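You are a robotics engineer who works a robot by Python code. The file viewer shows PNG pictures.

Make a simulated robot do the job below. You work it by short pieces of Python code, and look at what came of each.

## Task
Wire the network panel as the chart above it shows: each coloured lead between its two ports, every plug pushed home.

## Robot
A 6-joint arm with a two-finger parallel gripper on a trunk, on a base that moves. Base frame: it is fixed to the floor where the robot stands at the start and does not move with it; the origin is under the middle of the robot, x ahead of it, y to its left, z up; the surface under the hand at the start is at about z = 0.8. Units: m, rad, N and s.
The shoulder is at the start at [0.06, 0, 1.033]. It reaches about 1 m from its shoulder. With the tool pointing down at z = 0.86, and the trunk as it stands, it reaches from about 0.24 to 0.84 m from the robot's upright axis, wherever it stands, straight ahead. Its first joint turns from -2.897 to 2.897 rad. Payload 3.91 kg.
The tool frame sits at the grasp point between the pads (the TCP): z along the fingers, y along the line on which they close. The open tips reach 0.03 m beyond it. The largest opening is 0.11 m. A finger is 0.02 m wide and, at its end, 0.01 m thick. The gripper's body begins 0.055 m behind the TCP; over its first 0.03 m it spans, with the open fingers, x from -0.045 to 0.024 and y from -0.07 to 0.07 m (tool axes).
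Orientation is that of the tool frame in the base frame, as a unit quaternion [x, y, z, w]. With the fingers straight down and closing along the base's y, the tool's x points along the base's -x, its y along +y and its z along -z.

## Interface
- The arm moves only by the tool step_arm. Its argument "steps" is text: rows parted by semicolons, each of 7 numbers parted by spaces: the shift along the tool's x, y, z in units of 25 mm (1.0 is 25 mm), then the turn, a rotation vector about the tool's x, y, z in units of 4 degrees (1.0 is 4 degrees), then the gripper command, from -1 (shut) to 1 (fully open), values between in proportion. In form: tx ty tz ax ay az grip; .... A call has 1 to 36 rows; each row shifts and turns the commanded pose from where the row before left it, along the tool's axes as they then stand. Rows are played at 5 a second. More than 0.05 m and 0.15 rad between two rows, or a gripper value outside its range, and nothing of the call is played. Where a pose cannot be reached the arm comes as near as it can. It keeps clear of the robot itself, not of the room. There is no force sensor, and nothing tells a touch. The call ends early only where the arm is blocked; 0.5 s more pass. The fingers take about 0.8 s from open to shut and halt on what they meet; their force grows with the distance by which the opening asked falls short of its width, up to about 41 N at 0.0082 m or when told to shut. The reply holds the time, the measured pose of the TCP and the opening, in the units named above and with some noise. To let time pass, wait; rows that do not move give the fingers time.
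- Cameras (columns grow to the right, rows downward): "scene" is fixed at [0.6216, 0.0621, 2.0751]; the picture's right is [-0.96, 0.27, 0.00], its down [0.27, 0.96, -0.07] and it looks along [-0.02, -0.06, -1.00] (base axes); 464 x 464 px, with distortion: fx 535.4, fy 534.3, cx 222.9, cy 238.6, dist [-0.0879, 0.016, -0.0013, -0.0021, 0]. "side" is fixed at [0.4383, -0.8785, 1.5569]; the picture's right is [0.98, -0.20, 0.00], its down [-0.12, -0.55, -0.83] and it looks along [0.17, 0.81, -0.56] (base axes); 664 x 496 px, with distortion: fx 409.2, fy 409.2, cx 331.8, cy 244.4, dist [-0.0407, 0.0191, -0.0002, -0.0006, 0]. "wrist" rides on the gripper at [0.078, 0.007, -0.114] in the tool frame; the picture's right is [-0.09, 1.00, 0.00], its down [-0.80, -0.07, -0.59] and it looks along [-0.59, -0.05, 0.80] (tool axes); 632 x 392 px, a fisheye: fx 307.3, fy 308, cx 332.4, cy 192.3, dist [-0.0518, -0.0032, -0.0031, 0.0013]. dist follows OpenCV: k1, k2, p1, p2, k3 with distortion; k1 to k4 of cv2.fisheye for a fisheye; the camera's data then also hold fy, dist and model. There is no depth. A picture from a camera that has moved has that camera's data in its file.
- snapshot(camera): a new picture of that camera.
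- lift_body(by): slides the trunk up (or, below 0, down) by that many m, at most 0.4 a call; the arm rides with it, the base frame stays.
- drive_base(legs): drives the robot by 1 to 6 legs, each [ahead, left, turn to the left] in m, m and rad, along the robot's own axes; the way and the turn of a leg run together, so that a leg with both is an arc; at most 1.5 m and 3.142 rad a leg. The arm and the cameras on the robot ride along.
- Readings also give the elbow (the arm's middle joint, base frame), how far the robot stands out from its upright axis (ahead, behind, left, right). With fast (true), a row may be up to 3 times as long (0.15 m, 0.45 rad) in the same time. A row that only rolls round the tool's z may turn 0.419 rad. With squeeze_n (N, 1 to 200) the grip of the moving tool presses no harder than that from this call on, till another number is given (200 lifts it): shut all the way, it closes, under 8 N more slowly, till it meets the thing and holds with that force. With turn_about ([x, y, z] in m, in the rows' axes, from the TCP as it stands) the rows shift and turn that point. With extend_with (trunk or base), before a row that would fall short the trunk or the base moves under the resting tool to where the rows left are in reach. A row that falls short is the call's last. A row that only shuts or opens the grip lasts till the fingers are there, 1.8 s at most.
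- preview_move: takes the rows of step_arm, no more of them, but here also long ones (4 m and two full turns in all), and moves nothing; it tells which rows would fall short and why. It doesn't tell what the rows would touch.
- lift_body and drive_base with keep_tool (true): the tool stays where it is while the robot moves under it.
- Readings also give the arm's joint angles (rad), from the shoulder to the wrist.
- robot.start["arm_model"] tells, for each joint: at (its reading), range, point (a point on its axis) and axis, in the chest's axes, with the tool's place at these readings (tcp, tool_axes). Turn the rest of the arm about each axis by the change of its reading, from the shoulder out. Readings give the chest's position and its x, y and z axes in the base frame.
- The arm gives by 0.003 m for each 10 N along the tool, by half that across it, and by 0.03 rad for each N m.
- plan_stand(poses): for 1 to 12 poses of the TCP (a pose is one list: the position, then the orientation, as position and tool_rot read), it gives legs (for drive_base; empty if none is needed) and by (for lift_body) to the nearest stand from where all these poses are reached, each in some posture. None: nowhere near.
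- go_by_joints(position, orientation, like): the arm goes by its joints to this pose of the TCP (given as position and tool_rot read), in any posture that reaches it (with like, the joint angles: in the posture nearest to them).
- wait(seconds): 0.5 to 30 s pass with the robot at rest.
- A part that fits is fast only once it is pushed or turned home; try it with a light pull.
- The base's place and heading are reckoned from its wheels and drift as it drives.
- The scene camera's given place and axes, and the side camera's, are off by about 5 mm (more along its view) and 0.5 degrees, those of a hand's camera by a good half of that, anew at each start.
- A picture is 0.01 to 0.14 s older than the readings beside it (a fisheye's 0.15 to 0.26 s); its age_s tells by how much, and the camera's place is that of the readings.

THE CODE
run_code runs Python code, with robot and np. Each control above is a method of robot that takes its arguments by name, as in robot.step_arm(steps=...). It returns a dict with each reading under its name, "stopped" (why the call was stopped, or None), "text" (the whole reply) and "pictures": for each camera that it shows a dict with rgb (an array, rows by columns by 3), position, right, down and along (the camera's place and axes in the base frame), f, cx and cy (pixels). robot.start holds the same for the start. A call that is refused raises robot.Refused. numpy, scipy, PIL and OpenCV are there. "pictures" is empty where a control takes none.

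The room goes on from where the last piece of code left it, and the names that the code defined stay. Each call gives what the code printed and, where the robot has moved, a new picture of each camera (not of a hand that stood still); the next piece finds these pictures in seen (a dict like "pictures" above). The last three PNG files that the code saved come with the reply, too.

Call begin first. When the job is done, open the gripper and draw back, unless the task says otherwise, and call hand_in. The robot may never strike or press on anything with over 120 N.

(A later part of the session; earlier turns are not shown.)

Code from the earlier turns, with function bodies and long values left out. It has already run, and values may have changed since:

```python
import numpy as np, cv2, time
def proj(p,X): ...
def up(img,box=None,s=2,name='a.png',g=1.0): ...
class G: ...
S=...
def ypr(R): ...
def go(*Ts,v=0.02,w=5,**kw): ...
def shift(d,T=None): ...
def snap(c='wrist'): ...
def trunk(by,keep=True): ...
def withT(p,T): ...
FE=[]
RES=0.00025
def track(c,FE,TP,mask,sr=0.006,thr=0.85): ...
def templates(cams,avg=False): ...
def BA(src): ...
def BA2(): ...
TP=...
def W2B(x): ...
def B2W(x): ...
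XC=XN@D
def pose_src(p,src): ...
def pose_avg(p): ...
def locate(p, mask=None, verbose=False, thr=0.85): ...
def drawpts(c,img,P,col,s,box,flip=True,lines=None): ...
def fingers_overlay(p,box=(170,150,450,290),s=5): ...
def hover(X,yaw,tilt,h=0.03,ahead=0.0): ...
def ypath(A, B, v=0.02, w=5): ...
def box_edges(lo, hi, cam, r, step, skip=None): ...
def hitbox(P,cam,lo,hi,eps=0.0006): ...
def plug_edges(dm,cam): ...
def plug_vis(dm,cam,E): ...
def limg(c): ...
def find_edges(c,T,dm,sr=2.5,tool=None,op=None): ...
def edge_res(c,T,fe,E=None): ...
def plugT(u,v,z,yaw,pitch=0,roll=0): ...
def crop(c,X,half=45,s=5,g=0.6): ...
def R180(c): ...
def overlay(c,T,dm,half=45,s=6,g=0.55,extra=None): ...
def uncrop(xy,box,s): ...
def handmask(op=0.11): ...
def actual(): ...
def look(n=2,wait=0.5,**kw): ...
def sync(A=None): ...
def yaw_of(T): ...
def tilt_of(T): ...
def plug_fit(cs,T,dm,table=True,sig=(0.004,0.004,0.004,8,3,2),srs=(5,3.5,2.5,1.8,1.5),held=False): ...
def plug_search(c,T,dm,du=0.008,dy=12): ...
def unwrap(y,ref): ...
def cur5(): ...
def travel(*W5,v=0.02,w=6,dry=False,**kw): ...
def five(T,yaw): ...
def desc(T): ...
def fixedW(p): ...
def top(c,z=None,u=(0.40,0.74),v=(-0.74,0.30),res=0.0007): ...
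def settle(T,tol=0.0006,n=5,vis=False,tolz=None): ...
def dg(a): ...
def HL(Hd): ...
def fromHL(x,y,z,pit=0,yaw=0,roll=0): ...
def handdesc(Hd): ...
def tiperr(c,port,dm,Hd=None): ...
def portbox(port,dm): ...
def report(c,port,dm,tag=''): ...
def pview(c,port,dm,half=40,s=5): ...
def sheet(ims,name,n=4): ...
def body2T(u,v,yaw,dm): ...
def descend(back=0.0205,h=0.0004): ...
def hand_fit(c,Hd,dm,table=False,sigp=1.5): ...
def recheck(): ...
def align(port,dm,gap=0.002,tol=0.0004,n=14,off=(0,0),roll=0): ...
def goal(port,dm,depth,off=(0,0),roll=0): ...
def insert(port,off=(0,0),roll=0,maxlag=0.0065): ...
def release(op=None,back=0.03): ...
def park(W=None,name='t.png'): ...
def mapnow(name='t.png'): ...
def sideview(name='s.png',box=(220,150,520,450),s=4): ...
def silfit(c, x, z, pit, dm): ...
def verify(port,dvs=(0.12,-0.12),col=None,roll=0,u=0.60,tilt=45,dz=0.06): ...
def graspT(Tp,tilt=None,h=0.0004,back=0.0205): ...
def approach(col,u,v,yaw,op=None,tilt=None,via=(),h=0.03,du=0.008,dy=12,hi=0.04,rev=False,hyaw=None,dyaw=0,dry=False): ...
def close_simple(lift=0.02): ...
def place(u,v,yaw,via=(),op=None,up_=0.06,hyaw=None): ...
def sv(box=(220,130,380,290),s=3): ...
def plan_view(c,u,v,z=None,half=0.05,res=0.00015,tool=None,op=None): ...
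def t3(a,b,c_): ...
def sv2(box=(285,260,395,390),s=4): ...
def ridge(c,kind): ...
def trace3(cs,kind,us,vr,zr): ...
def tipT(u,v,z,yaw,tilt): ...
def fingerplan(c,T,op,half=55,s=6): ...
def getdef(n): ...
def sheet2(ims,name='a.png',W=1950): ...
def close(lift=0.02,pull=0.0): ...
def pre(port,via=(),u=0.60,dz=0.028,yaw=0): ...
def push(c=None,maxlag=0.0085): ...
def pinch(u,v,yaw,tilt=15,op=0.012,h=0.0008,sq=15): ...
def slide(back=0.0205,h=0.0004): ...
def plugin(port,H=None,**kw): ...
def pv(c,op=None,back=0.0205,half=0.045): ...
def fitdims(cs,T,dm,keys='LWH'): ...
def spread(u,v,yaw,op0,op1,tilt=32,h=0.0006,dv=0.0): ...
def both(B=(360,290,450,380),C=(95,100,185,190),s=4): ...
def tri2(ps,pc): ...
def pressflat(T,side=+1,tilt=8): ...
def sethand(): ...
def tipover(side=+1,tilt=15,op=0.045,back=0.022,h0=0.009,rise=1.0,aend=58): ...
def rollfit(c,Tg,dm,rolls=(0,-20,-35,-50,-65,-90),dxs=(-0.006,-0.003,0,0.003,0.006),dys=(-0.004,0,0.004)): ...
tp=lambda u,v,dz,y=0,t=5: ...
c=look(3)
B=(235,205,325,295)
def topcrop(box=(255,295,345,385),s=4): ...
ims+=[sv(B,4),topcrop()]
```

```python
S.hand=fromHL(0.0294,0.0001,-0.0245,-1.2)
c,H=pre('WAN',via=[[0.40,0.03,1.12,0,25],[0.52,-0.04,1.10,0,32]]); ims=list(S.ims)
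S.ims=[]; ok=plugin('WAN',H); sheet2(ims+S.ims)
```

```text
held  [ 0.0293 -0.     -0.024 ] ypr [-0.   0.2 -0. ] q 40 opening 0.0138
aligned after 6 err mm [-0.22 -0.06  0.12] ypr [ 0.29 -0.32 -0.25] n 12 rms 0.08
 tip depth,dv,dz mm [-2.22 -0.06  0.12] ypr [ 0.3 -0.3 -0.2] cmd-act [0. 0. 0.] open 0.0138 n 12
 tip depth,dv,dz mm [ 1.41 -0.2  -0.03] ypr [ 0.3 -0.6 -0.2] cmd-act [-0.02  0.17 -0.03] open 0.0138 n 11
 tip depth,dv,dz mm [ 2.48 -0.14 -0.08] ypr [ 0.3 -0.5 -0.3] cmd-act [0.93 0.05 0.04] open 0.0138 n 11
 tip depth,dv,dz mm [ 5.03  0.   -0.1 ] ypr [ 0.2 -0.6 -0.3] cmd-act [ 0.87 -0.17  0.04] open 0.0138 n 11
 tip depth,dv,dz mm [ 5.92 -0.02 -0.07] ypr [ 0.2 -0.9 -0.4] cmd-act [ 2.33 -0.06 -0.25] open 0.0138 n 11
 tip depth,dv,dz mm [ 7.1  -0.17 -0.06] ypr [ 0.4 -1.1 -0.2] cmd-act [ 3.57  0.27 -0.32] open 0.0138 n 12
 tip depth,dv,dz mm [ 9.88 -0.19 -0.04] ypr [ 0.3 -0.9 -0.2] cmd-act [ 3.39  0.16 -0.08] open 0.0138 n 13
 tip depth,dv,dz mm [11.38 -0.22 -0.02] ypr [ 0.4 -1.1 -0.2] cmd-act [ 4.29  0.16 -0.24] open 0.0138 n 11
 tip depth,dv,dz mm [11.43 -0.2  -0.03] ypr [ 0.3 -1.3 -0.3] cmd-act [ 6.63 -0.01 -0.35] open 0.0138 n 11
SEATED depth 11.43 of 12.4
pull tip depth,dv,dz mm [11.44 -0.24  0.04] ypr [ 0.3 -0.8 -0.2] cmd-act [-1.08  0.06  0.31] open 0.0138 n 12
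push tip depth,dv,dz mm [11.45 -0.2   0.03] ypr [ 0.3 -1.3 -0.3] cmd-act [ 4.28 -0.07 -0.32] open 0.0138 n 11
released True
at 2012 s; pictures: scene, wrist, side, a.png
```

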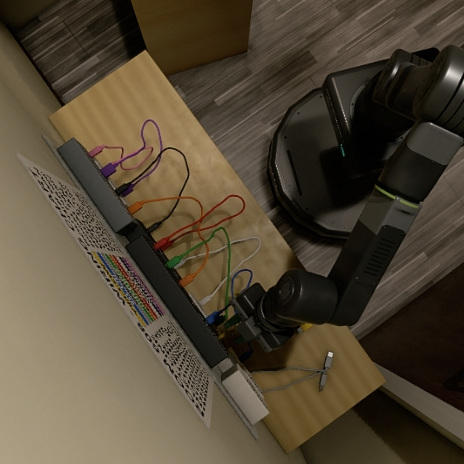

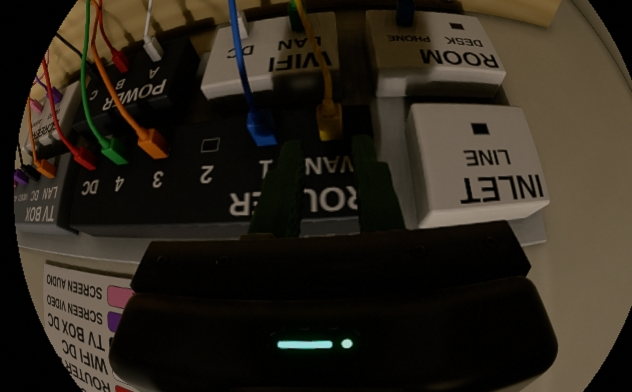

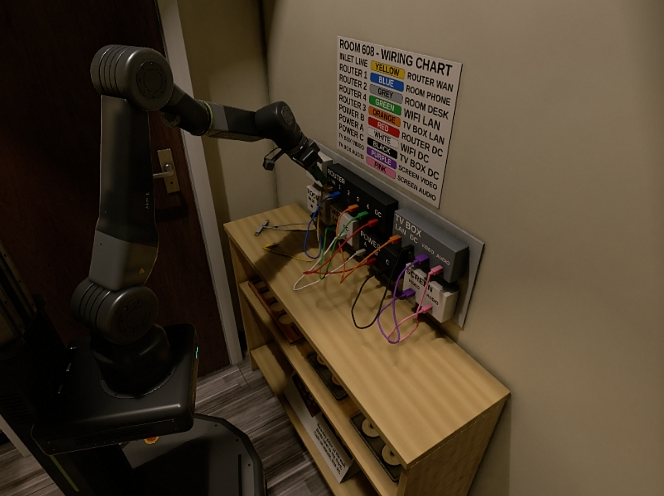

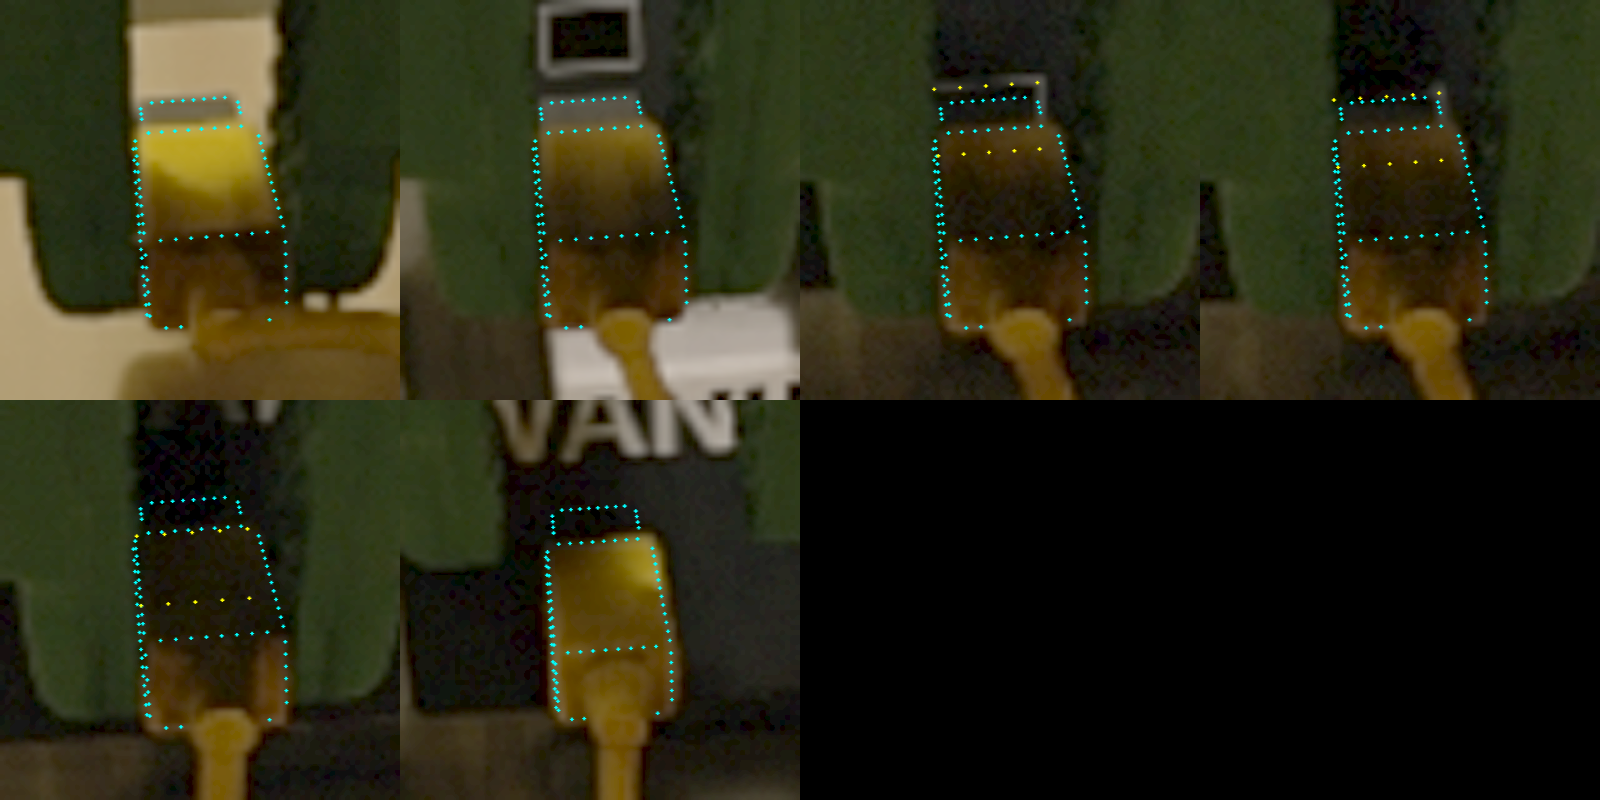

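```python
sync(); go(shift([-0.04,0,0.05])); trunk(-0.11); sync(); travel([0.50,0.1,1.12,0,15],[0.52,0.14,0.97,0,5],grip=1.0)
c=look(3); sheet2([plan_view(c,0.57,0.12,z=S.zt+0.006,half=0.12,res=0.0003),sv((235,185,345,295),5)])
for hy,vi in ((-145,[[0.52,0.16,0.97,-80,15]]),(215,[[0.52,0.16,0.97,110,15]])):
    try: approach('grey',0.522,0.162,-145,op=0.022,via=vi,hyaw=hy,dry=True)
    except Exception as e: print(hy,e)
```

```text
trunk t=2016 p [ 0.5925 -0.0491  1.1228] err mm [-0.3  1.8 -0.8] deg [ 0.01  0.01 -0.05] open 0.0244 q [-0.92  0.35  0.    1.2  -0.34  1.11  0.64] chest z 0.8941 
check: clear(finger,body,arm) [0.0014 0.0377 0.0322] ikerr 0.0958 maxjump 0.11 min wrist 1.40 q_end [-1.11  1.2   0.    0.48  0.03  2.01  3.  ]
check: clear(finger,body,arm) [0.0014 0.0006 0.0277] ikerr 0.0275 maxjump 0.11 min wrist 1.27 q_end [-1.14  1.19  0.    0.48  0.1   2.01 -2.95]
at 2020 s; pictures: scene, wrist, side, a.png
```

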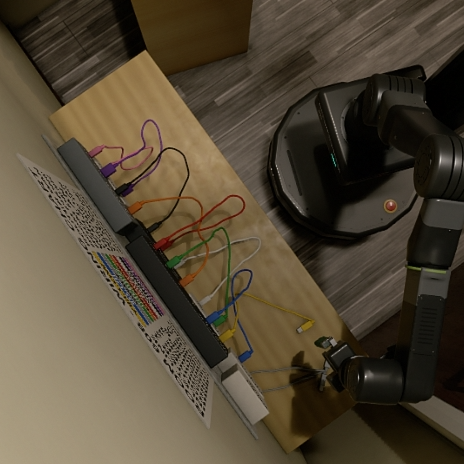

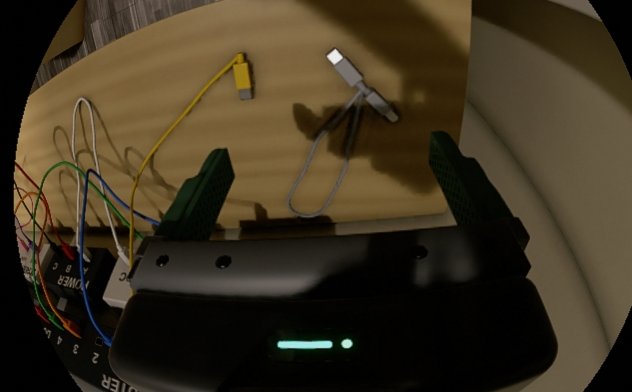

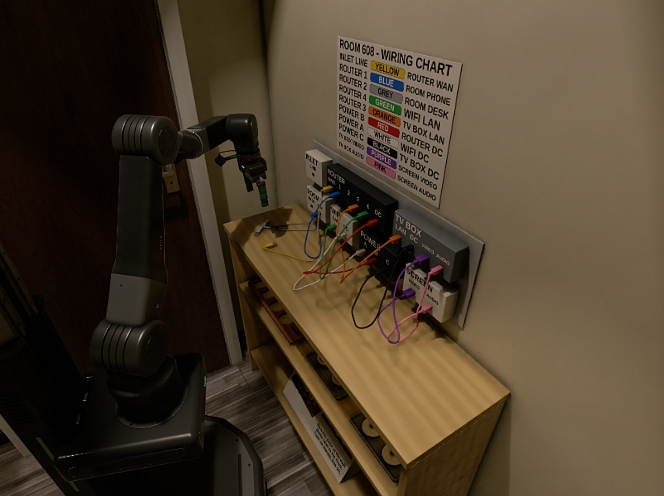

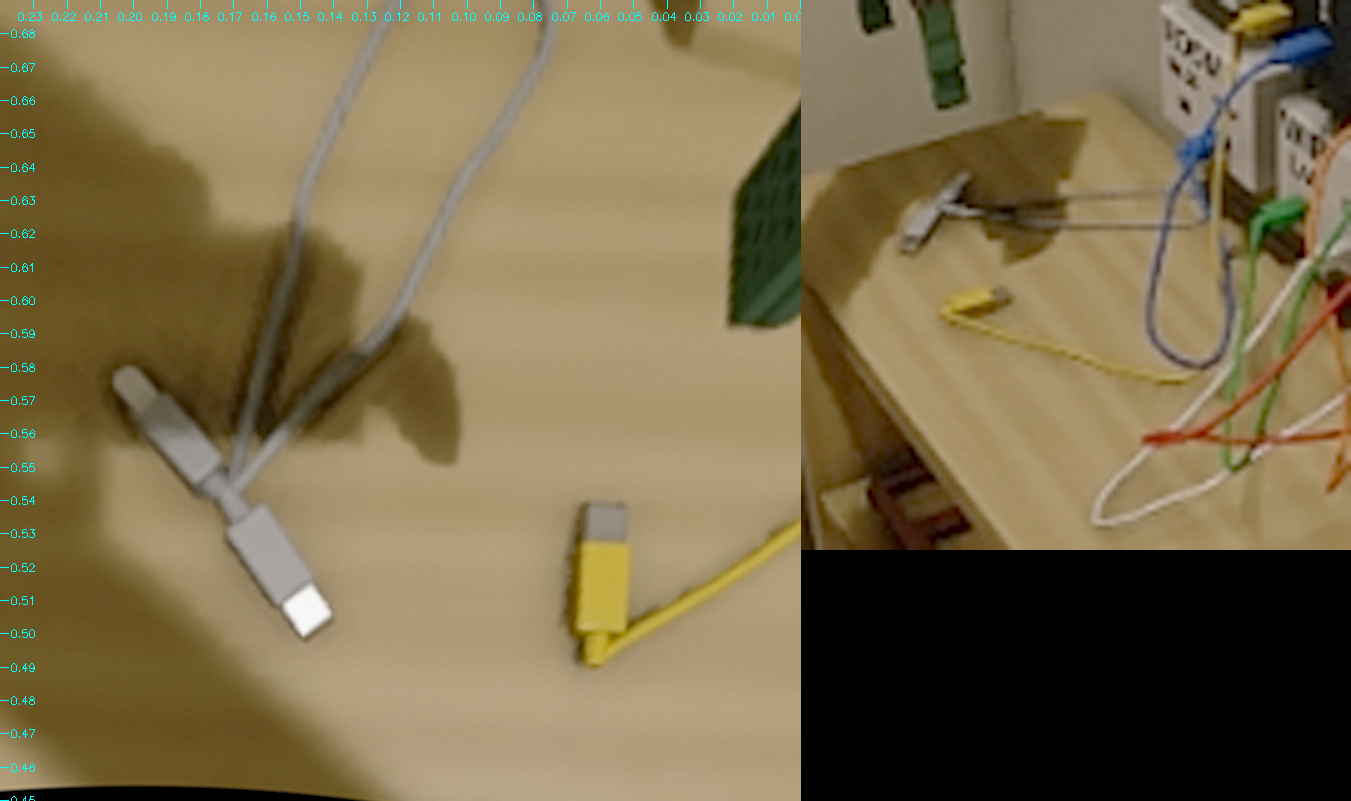

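```python
c=approach('grey_s',0.5595,0.1865,38,op=0.045,hi=0.02,du=0.006,dy=8)
ims=[S.ims[0]]; Ts=S.Tp.copy()
y=tipover(+1,back=0.018)
p=Ts[:3,3]-Ts[:3,0]*0.013+y*0.013
c=approach('grey',p[0],p[1],ypr(Ts[:3,:3])[0]+8,op=0.021,hi=0.002,du=0.01,dy=20)
sheet2(ims+[pv(c),S.ims[0]])
```

```text
found [0.5637 0.195  0.8084] ypr [39.   0.  -1.3] q 35
found [0.5482 0.2154 0.8067] ypr [60.2  0.   1.7] q 39
at 2033 s; pictures: scene, wrist, side, a.png
```

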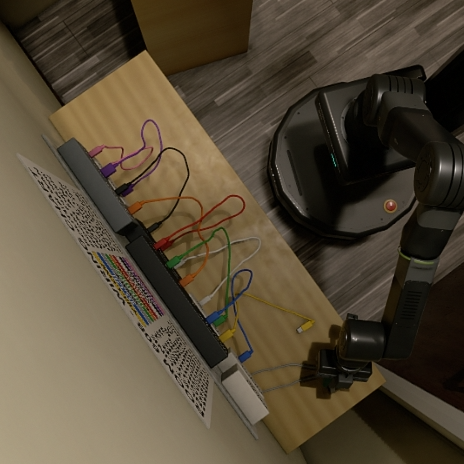

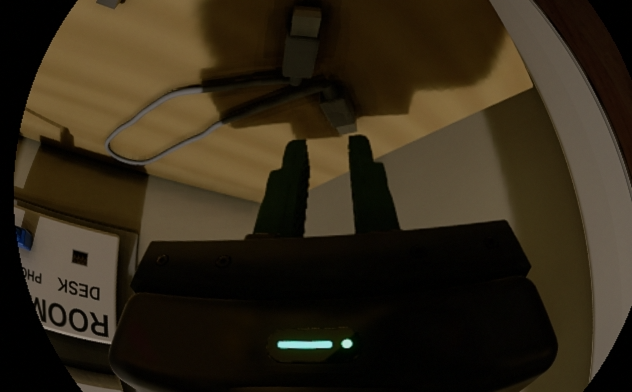

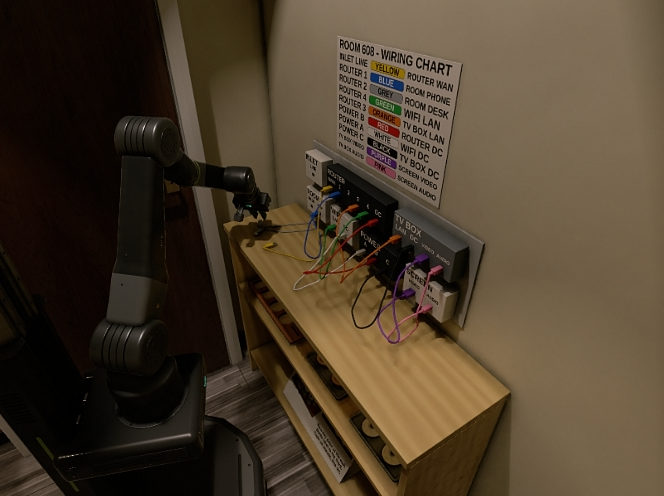

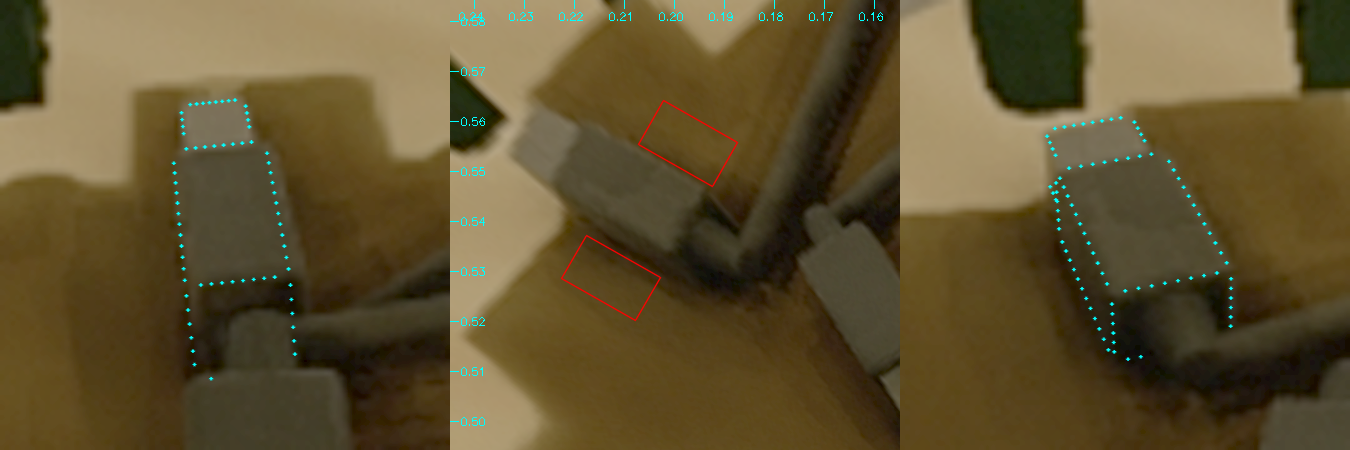

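```python
descend(); close(); sethand(); ims=S.ims[-2:]; B=(225,165,335,275)
sync(); travel([0.47,0.21,0.90,55,32],[0.46,0.21,1.02,45,32],v=0.01); ims.append(sv(B,4))
trunk(0.11); sync()
travel([0.51,0.19,1.18,35,36],[0.57,0.19,1.27,30,40],v=0.01); ims.append(sv(B,4))
travel([0.59,0.20,1.33,30,40],v=0.007); S.r=robot.wait(seconds=1.5); ims.append(sv(B,4))
sheet2(ims)
```

```text
low [0.5476 0.2148 0.807 ] ypr [60.  -0.5  3.5] q 78
at grasp, err mm [ 0.43 -0.43  0.15]
pre [0.5481 0.2155 0.8066] ypr [59.8 -0.8  0.8] q 40
open  [ 0.0286  0.0003 -0.0259] ypr [-0.2 -0.7  0.6]
shut  [ 0.0291  0.0001 -0.0259] ypr [-0. -1.  0.] q 35 opening 0.0135
lift  [ 0.029   0.0001 -0.026 ] ypr [-0.  -1.1 -0. ] q 42 opening 0.0135
use   [ 0.0291  0.0001 -0.0259] ypr [ 0.  -1.1  0. ]
trunk t=2047 p [0.4618 0.2087 1.0182] err mm [ 1.8 -1.3 -1.8] deg [ 0.07 -0.1   0.22] open 0.0135 q [-1.34  0.57  0.    1.48 -0.2   0.55  0.34] chest z 1.0041
at 2058 s; pictures: scene, wrist, side, a.png
```

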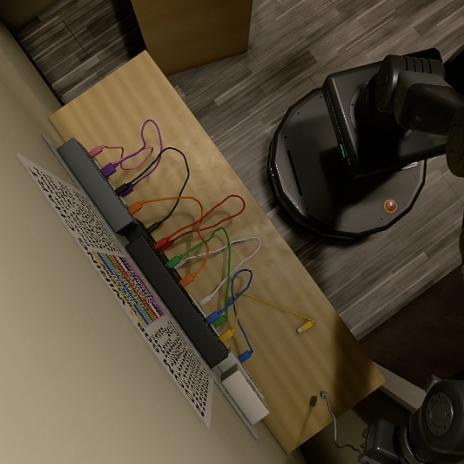

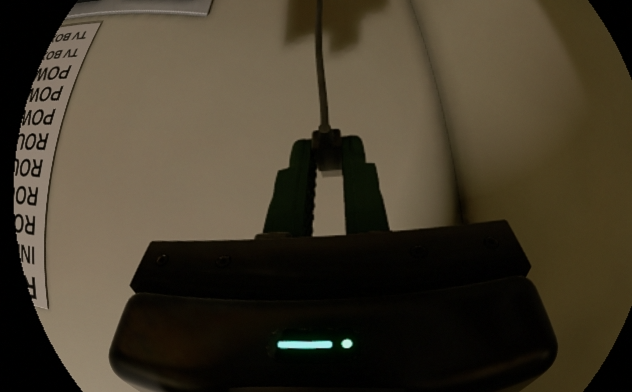

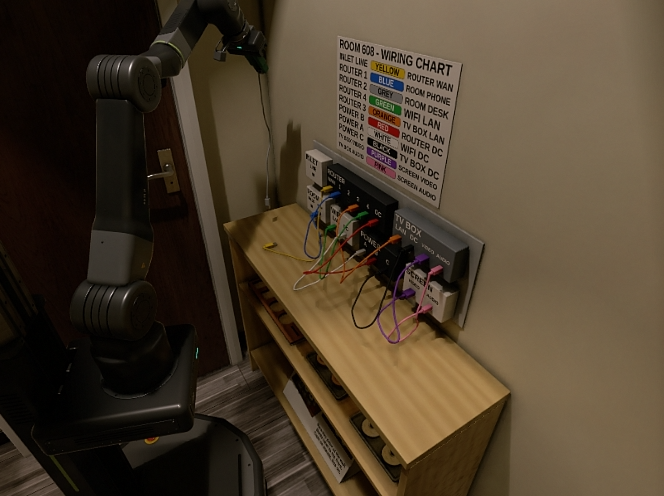

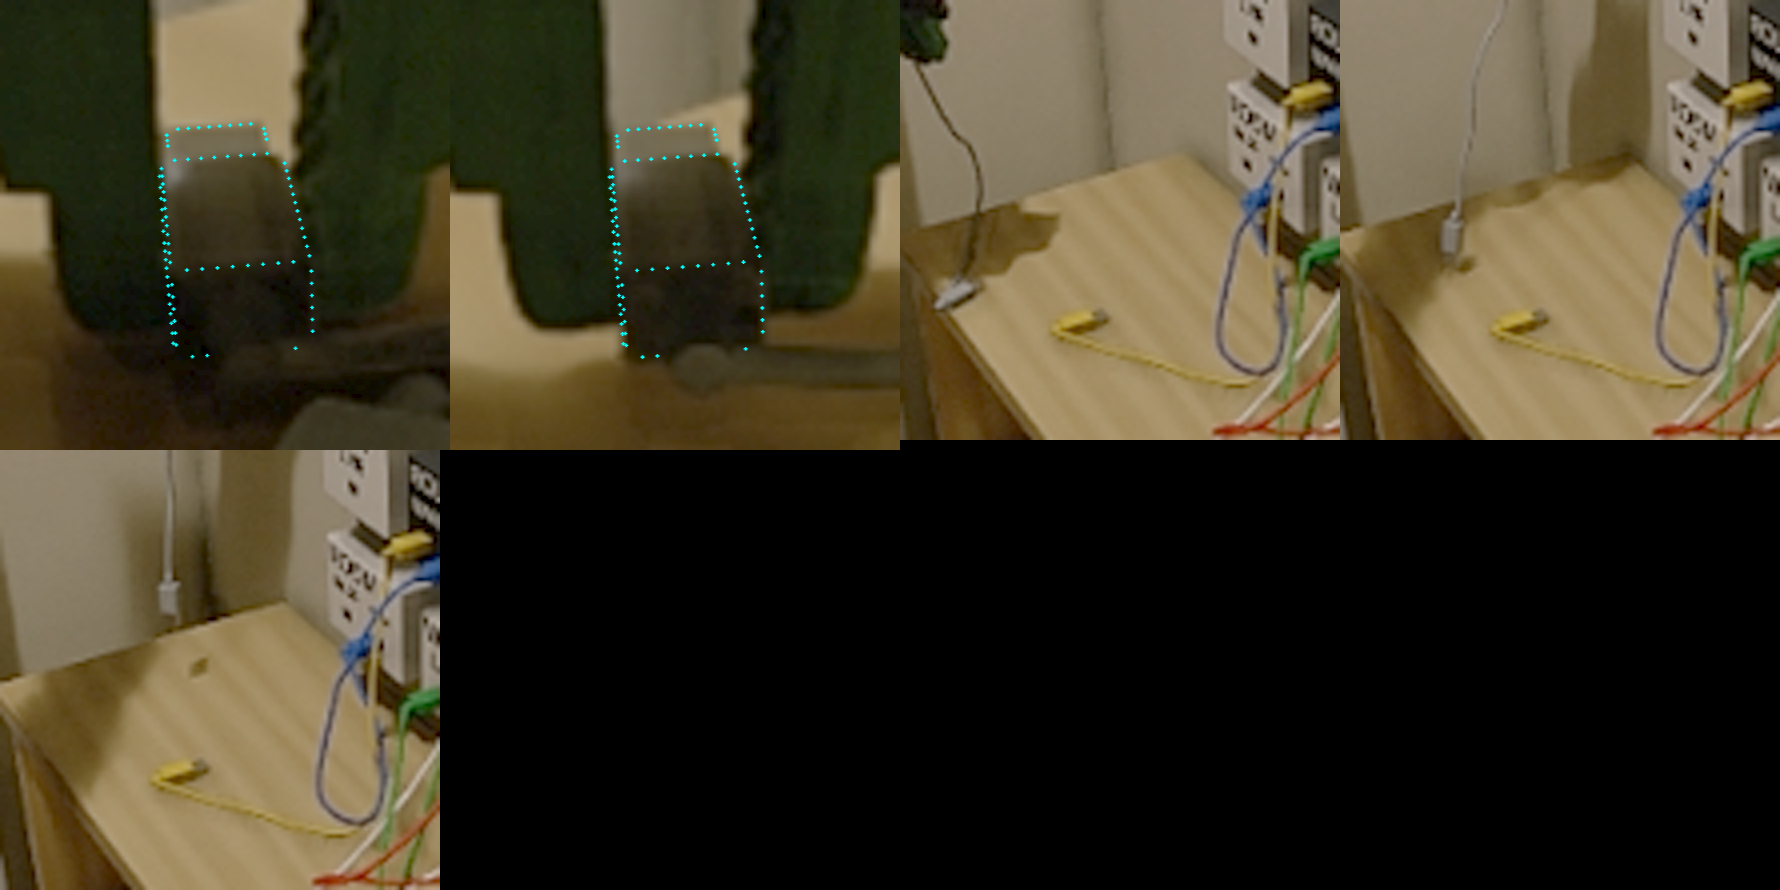

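```python
B=(240,180,330,270); ims=[]
def topcrop(box=(255,335,355,435),s=4): return up(np.mean([snap('scene')['rgb'] for i in range(2)],0).astype(np.uint8),box,s,None,0.55)
travel([0.655,0.215,1.32,20,40],v=0.007); S.r=robot.wait(seconds=1.0)
travel([0.655,0.215,1.265,20,40],v=0.006); S.r=robot.wait(seconds=0.5); ims.append(sv(B,4))
travel([0.61,0.21,1.24,15,40],[0.55,0.205,1.21,10,36],v=0.005); ims.append(sv(B,4))
travel([0.46,0.20,1.16,5,28],[0.39,0.195,1.10,0,22],v=0.006); ims+=[sv(B,4),topcrop()]
sheet2(ims)
```

```text
at 2080 s; pictures: scene, wrist, side, a.png
```

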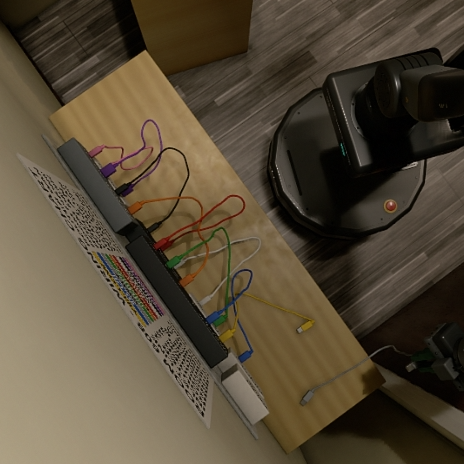

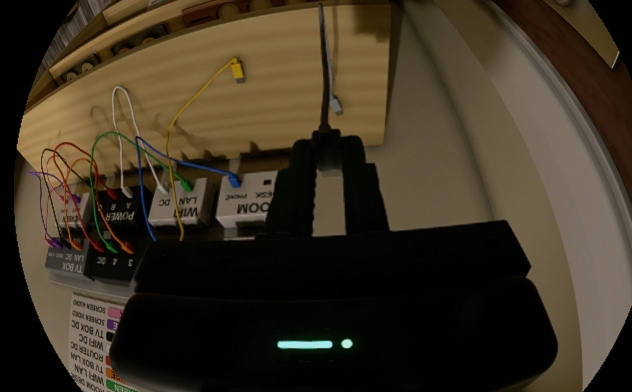

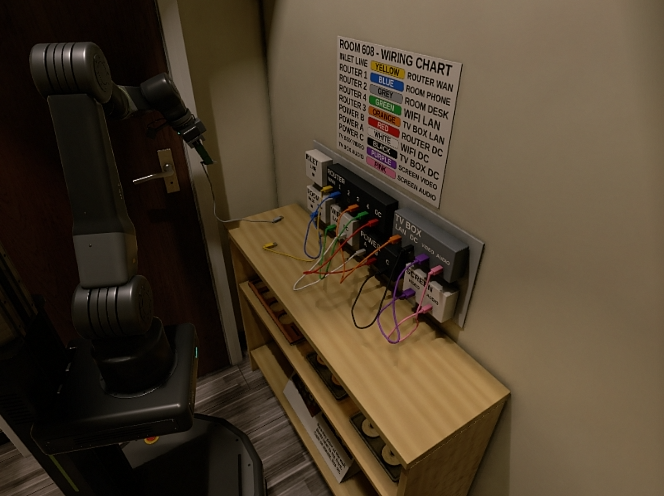

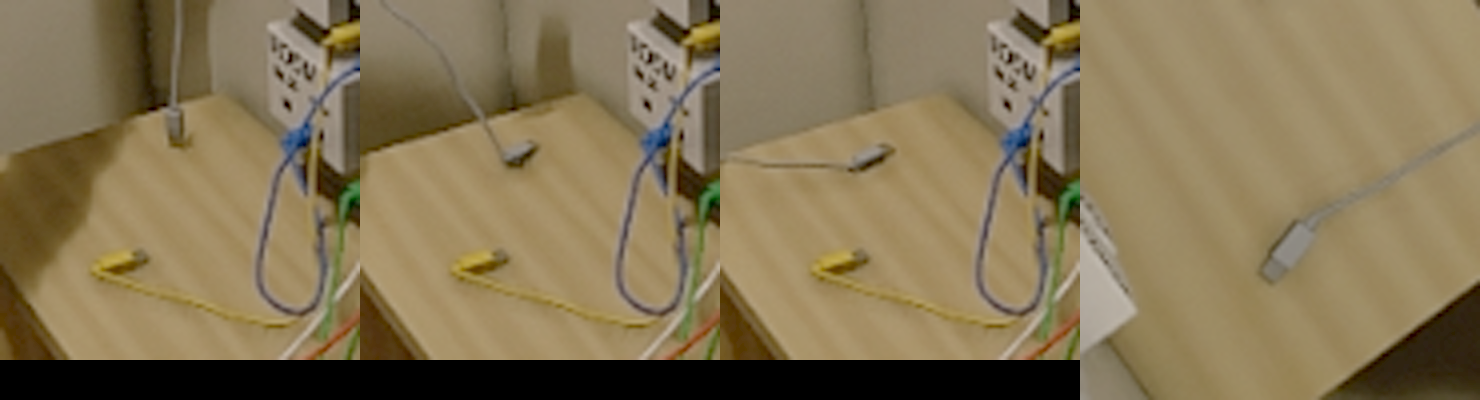

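```python
travel([0.47,0.15,1.02,0,32],v=0.01); trunk(-0.11); sync()
S.hand=fromHL(0.029,0.0001,-0.0259,-1.0)
c,H=pre('DESK',via=[[0.53,0.10,0.95,0,32]]); print(c['n'],c['feat'])
sheet2(S.ims+[sv((235,170,345,280),4)])
```

```text
trunk t=2086 p [0.4705 0.1518 1.0211] err mm [0.5 1.8 1.1] deg [ 0.26  0.38 -0.21] open 0.0135 q [-1.38  0.47  0.    1.35 -0.53  1.08  1.23] chest z 0.8942 
held  [ 0.0289 -0.     -0.0259] ypr [ 0.  -0.5 -0. ] q 33 opening 0.0135
1 ['R3_l']
at 2090 s; pictures: scene, wrist, side, a.png
```

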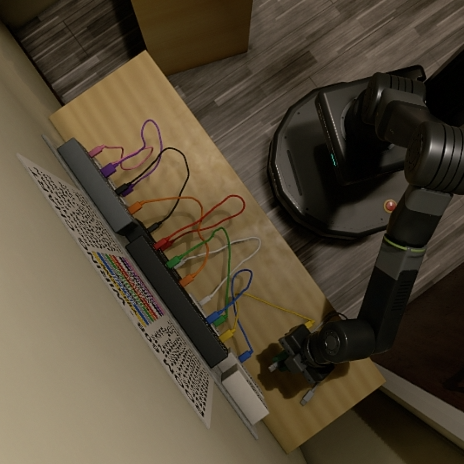

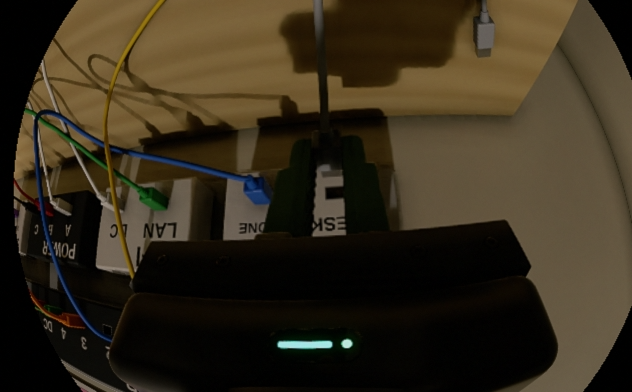

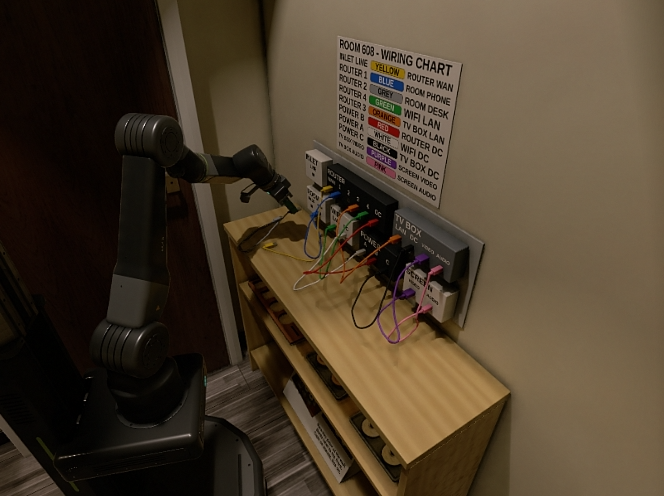

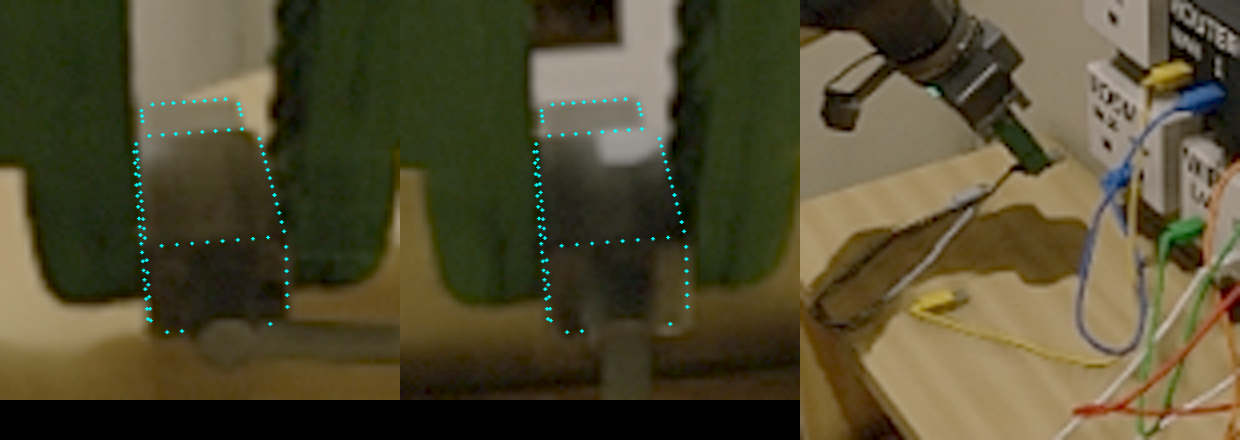

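```python
print(getdef('track')); print(getdef('handmask')); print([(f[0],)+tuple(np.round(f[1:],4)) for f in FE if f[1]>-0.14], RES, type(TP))
sync(); go(goal('DESK',S.dm,-0.010),v=0.01,w=4); c=look(3); print(c['n'],c['feat'],dg(c['dv']*1e3))
sheet2([up(R180(c),(0,100,631,330),3,None,0.6)])
```

```text
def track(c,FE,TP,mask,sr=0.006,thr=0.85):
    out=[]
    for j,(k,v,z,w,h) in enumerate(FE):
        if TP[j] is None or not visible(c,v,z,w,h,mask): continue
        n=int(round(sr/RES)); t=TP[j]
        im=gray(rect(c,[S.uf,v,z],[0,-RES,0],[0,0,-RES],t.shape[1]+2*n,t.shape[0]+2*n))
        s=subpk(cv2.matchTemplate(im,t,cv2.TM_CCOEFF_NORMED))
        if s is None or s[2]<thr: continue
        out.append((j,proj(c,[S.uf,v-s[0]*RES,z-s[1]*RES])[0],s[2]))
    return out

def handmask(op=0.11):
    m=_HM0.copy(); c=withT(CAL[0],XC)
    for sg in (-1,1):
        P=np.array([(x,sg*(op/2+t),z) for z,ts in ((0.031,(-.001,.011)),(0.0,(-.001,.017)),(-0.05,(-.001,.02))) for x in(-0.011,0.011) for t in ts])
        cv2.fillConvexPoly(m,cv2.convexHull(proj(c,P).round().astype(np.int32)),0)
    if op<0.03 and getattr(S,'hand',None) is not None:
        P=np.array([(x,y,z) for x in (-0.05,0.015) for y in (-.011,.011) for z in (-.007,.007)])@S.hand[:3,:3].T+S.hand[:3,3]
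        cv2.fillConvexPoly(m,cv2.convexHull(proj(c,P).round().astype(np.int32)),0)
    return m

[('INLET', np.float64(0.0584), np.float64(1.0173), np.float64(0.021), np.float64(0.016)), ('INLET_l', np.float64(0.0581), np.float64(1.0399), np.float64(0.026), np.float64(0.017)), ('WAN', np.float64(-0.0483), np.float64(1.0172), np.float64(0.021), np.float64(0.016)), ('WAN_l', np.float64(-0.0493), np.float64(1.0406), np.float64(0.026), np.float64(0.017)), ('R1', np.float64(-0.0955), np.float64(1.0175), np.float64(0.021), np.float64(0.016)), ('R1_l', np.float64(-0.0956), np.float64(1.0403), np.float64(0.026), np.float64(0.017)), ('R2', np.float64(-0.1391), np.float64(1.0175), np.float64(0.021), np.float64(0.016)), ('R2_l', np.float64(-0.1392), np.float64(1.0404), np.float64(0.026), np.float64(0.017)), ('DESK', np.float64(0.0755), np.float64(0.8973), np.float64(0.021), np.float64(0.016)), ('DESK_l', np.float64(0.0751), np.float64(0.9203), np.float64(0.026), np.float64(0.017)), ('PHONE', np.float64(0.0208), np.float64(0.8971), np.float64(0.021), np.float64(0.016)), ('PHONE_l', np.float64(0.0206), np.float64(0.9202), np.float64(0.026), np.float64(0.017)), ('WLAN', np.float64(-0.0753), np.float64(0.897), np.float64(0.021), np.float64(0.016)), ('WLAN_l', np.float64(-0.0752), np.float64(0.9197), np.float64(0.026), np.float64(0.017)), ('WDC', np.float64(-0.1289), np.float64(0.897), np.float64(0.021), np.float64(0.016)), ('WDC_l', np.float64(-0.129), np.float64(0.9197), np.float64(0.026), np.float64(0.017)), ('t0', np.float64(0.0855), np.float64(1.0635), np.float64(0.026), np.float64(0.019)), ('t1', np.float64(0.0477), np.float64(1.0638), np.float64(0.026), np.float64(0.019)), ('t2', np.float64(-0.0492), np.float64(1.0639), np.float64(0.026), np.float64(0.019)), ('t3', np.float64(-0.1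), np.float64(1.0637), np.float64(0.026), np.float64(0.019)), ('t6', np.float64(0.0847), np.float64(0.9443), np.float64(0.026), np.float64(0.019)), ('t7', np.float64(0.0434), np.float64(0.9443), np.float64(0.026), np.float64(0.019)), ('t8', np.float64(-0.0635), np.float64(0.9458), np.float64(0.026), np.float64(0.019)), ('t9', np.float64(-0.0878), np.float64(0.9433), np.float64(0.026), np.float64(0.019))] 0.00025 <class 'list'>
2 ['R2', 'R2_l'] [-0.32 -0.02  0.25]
at 2091 s; pictures: scene, wrist, side, a.png
```

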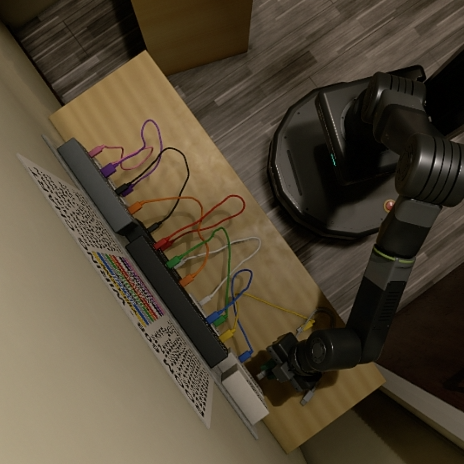

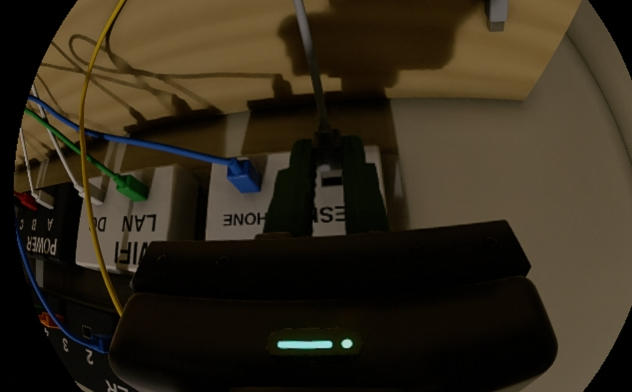

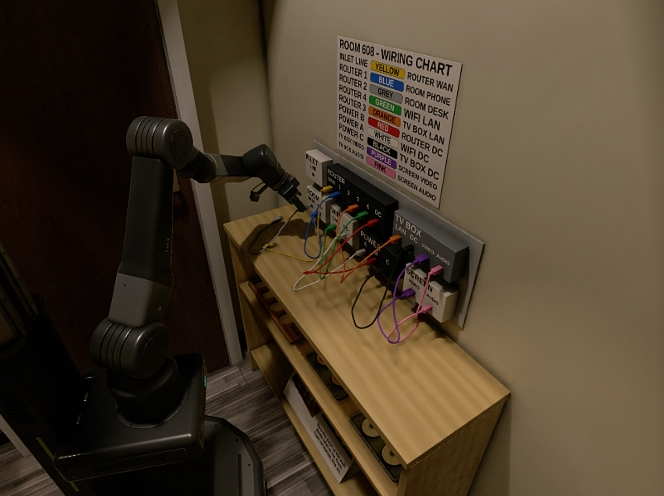

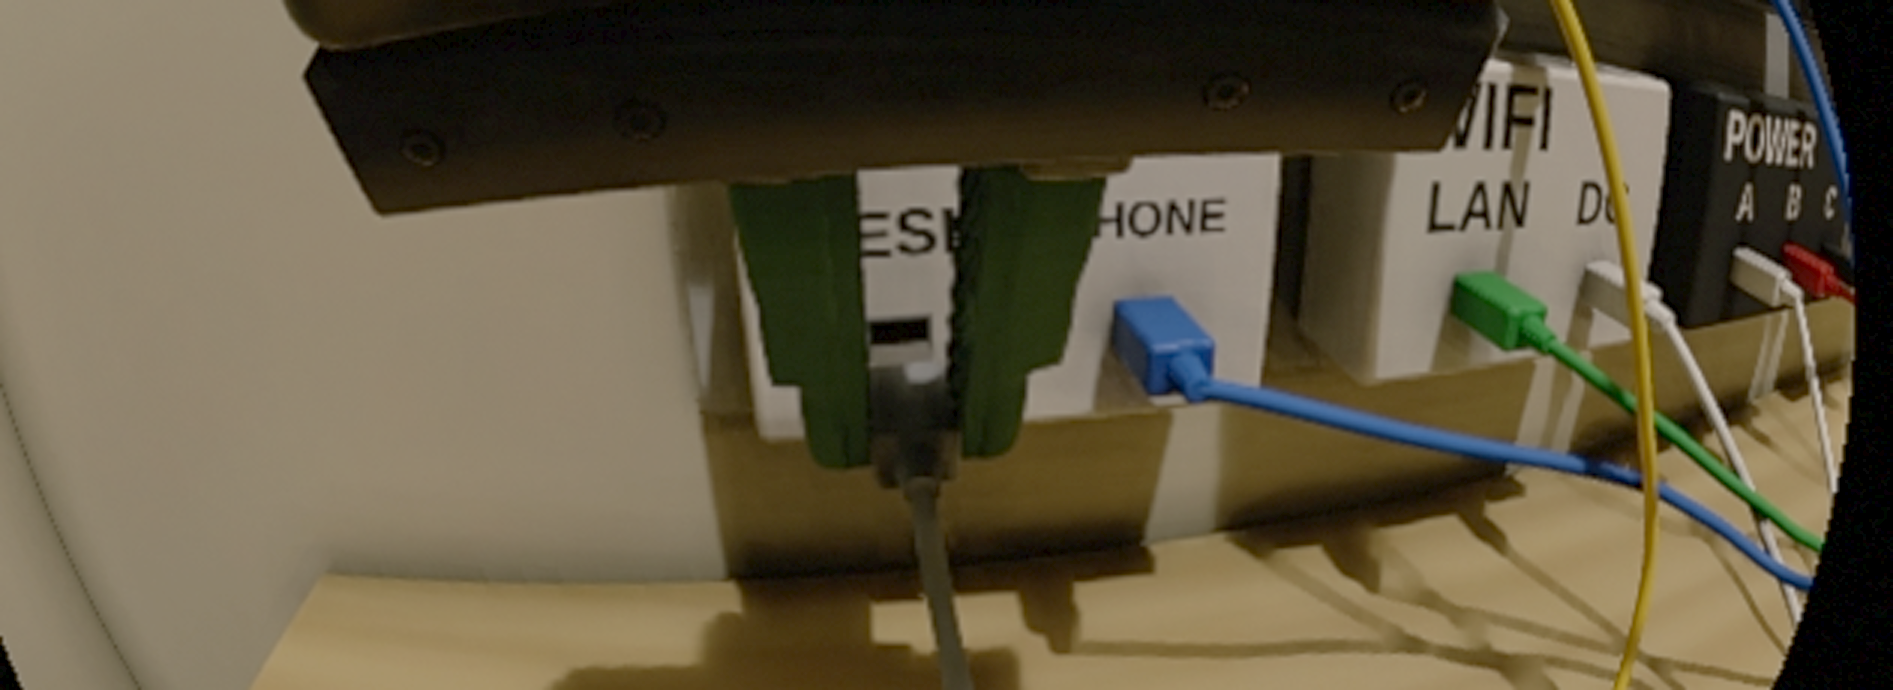

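```python
names=[f[0] for f in FE]
def addsub(name,a,b,r0=0,r1=None):
    j=names.index(name); k,v,z,w,h=FE[j]; t=TP[j]; Hh,Ww=t.shape; r1=Hh if r1 is None else r1
    FE.append((name+'_%d'%a,v-((a+b)/2-Ww/2)*RES,z-((r0+r1)/2-Hh/2)*RES,0.003,0.003)); TP.append(np.ascontiguousarray(t[r0:r1,a:b]))
print(type(FE),TP[names.index('DESK_l')].shape)
addsub('DESK_l',34,76,6,62); addsub('PHONE_l',44,104,8,60); addsub('WLAN_l',0,56)
c=look(3); print(c['n'],c['feat'],dg(c['dv']*1e3),c['rms'])
o=track(withT(c,c['tool']@XC),FE,TP,handmask(c['r']['opening']),0.003,0.3); print([(FE[a[0]][0],round(float(a[2]),2),dg(a[1]-proj(c,[S.uf,FE[a[0]][1],FE[a[0]][2]])[0])) for a in o])
tn=lambda t:cv2.cvtColor(cv2.resize(cv2.normalize(t,None,0,255,cv2.NORM_MINMAX).astype(np.uint8),None,fx=3,fy=3),cv2.COLOR_GRAY2RGB)
sheet2([tn(t) for t in TP[-3:]]+[overlay(c,c['tool']@S.hand,S.dm,40,6,0.5,portbox('DESK',S.dm))])
```

```text
<class 'list'> (69, 105)
5 ['R2', 'R2_l', 'DESK_l_34', 'PHONE_l_44', 'WLAN_l_0'] [-0.42 -0.01  0.43] 0.0706956038272463
[('R2', 0.87, array([-0.1 ,  0.11])), ('R2_l', 0.97, array([ 0.02, -0.02])), ('WDC_l', 0.74, array([0.07, 0.04])), ('DESK_l_34', 0.95, array([-0.04,  0.  ])), ('PHONE_l_44', 0.97, array([-0.01, -0.04])), ('WLAN_l_0', 0.98, array([ 0.15, -0.  ]))]
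at 2092 s; pictures: scene, wrist, side, a.png
```

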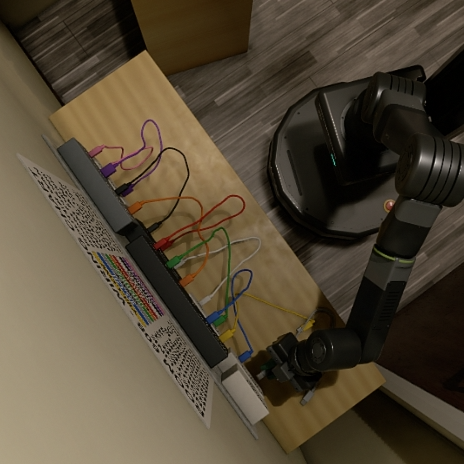

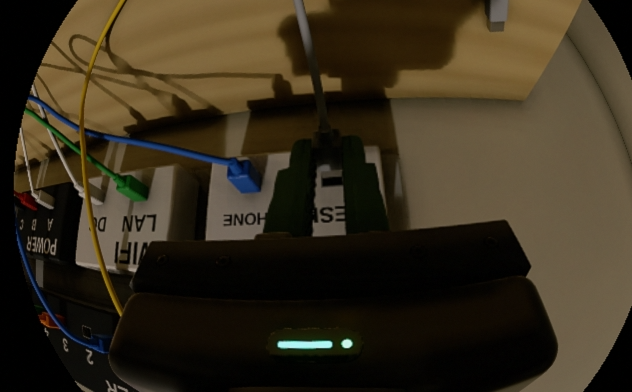

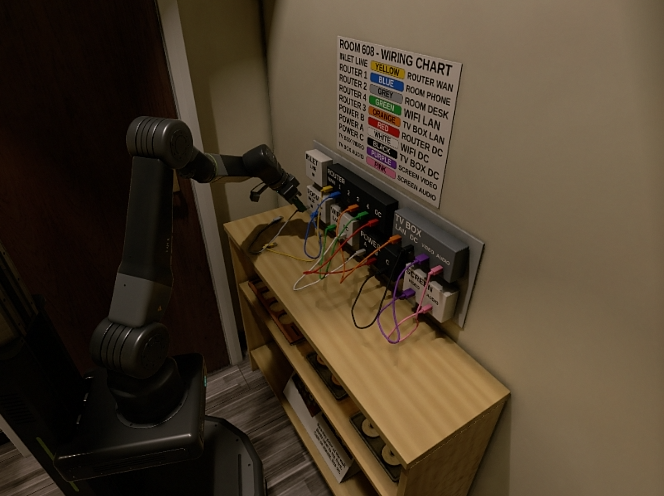

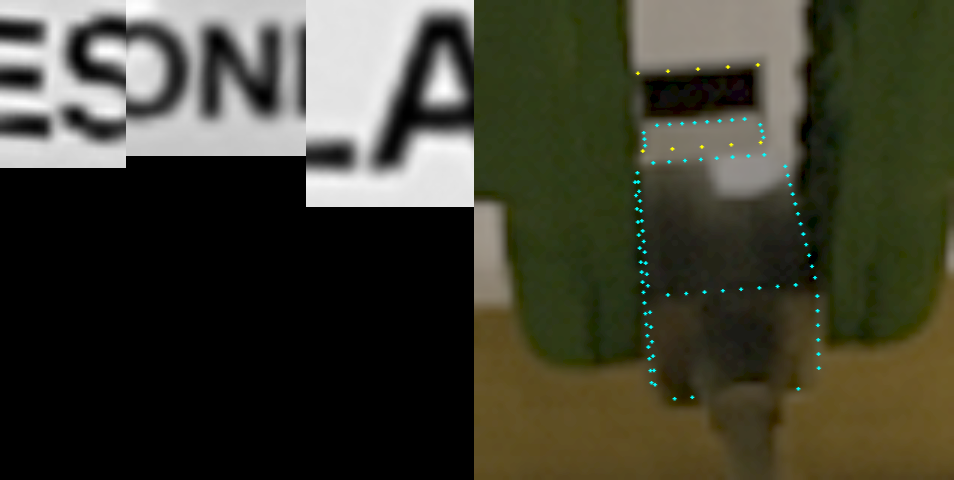

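```python
S.hand=fromHL(0.029,0.0001,-0.0259,-0.8); S.ims=[]
ok=plugin('DESK'); ims=list(S.ims)
if ok:
    sync(); go(shift([-0.03,0,0.06])); travel([0.50,0.11,1.02,0,5],grip=1.0)
    c=look(3); ims.append(plan_view(c,0.56,0.11,z=S.zt+0.006,half=0.14,res=0.00035))
sheet2(ims)
```

```text
aligned after 12 err mm [ 0.41  0.58 -0.18] ypr [-0.23 -0.22 -0.12] n 4 rms 0.02
 tip depth,dv,dz mm [-1.59  0.58 -0.18] ypr [-0.2 -0.2 -0.1] cmd-act [0. 0. 0.] open 0.0135 n 4
 tip depth,dv,dz mm [ 1.06  0.69 -0.54] ypr [-0.2 -0.2 -0.1] cmd-act [ 0.44 -0.08  0.36] open 0.0135 n 6
 tip depth,dv,dz mm [ 2.84  0.27 -0.31] ypr [-0.3 -0.5 -0.2] cmd-act [ 0.55  0.24 -0.04] open 0.0135 n 6
 tip depth,dv,dz mm [ 4.    0.32 -0.39] ypr [-0.3 -0.3 -0.2] cmd-act [1.97 0.21 0.18] open 0.0135 n 6
 tip depth,dv,dz mm [ 6.31  0.33 -0.29] ypr [-0.4 -0.5 -0.2] cmd-act [ 2.07 -0.   -0.13] open 0.0135 n 4
 tip depth,dv,dz mm [ 7.31  0.34 -0.27] ypr [-0.3 -0.5 -0.2] cmd-act [ 3.57  0.06 -0.12] open 0.0135 n 4
 tip depth,dv,dz mm [ 8.74  0.26 -0.34] ypr [-0.4 -0.7 -0.2] cmd-act [ 4.55  0.06 -0.15] open 0.0135 n 4
 tip depth,dv,dz mm [12.96  0.21 -0.33] ypr [-0.3 -0.8 -0.2] cmd-act [ 2.79  0.17 -0.19] open 0.0135 n 4
 tip depth,dv,dz mm [12.81  0.32 -0.22] ypr [-0.2 -1.  -0.1] cmd-act [ 5.34  0.1  -0.38] open 0.0135 n 4
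SEATED depth 12.81 of 12.4
pull tip depth,dv,dz mm [13.07  0.2  -0.22] ypr [-0.5  0.  -0.2] cmd-act [-1.14 -0.19  0.74] open 0.0135 n 4
push tip depth,dv,dz mm [12.79  0.27 -0.3 ] ypr [-0.5 -0.8 -0.3] cmd-act [ 4.41 -0.06 -0.52] open 0.0135 n 4
released True
at 2126 s; pictures: scene, wrist, side, a.png
```

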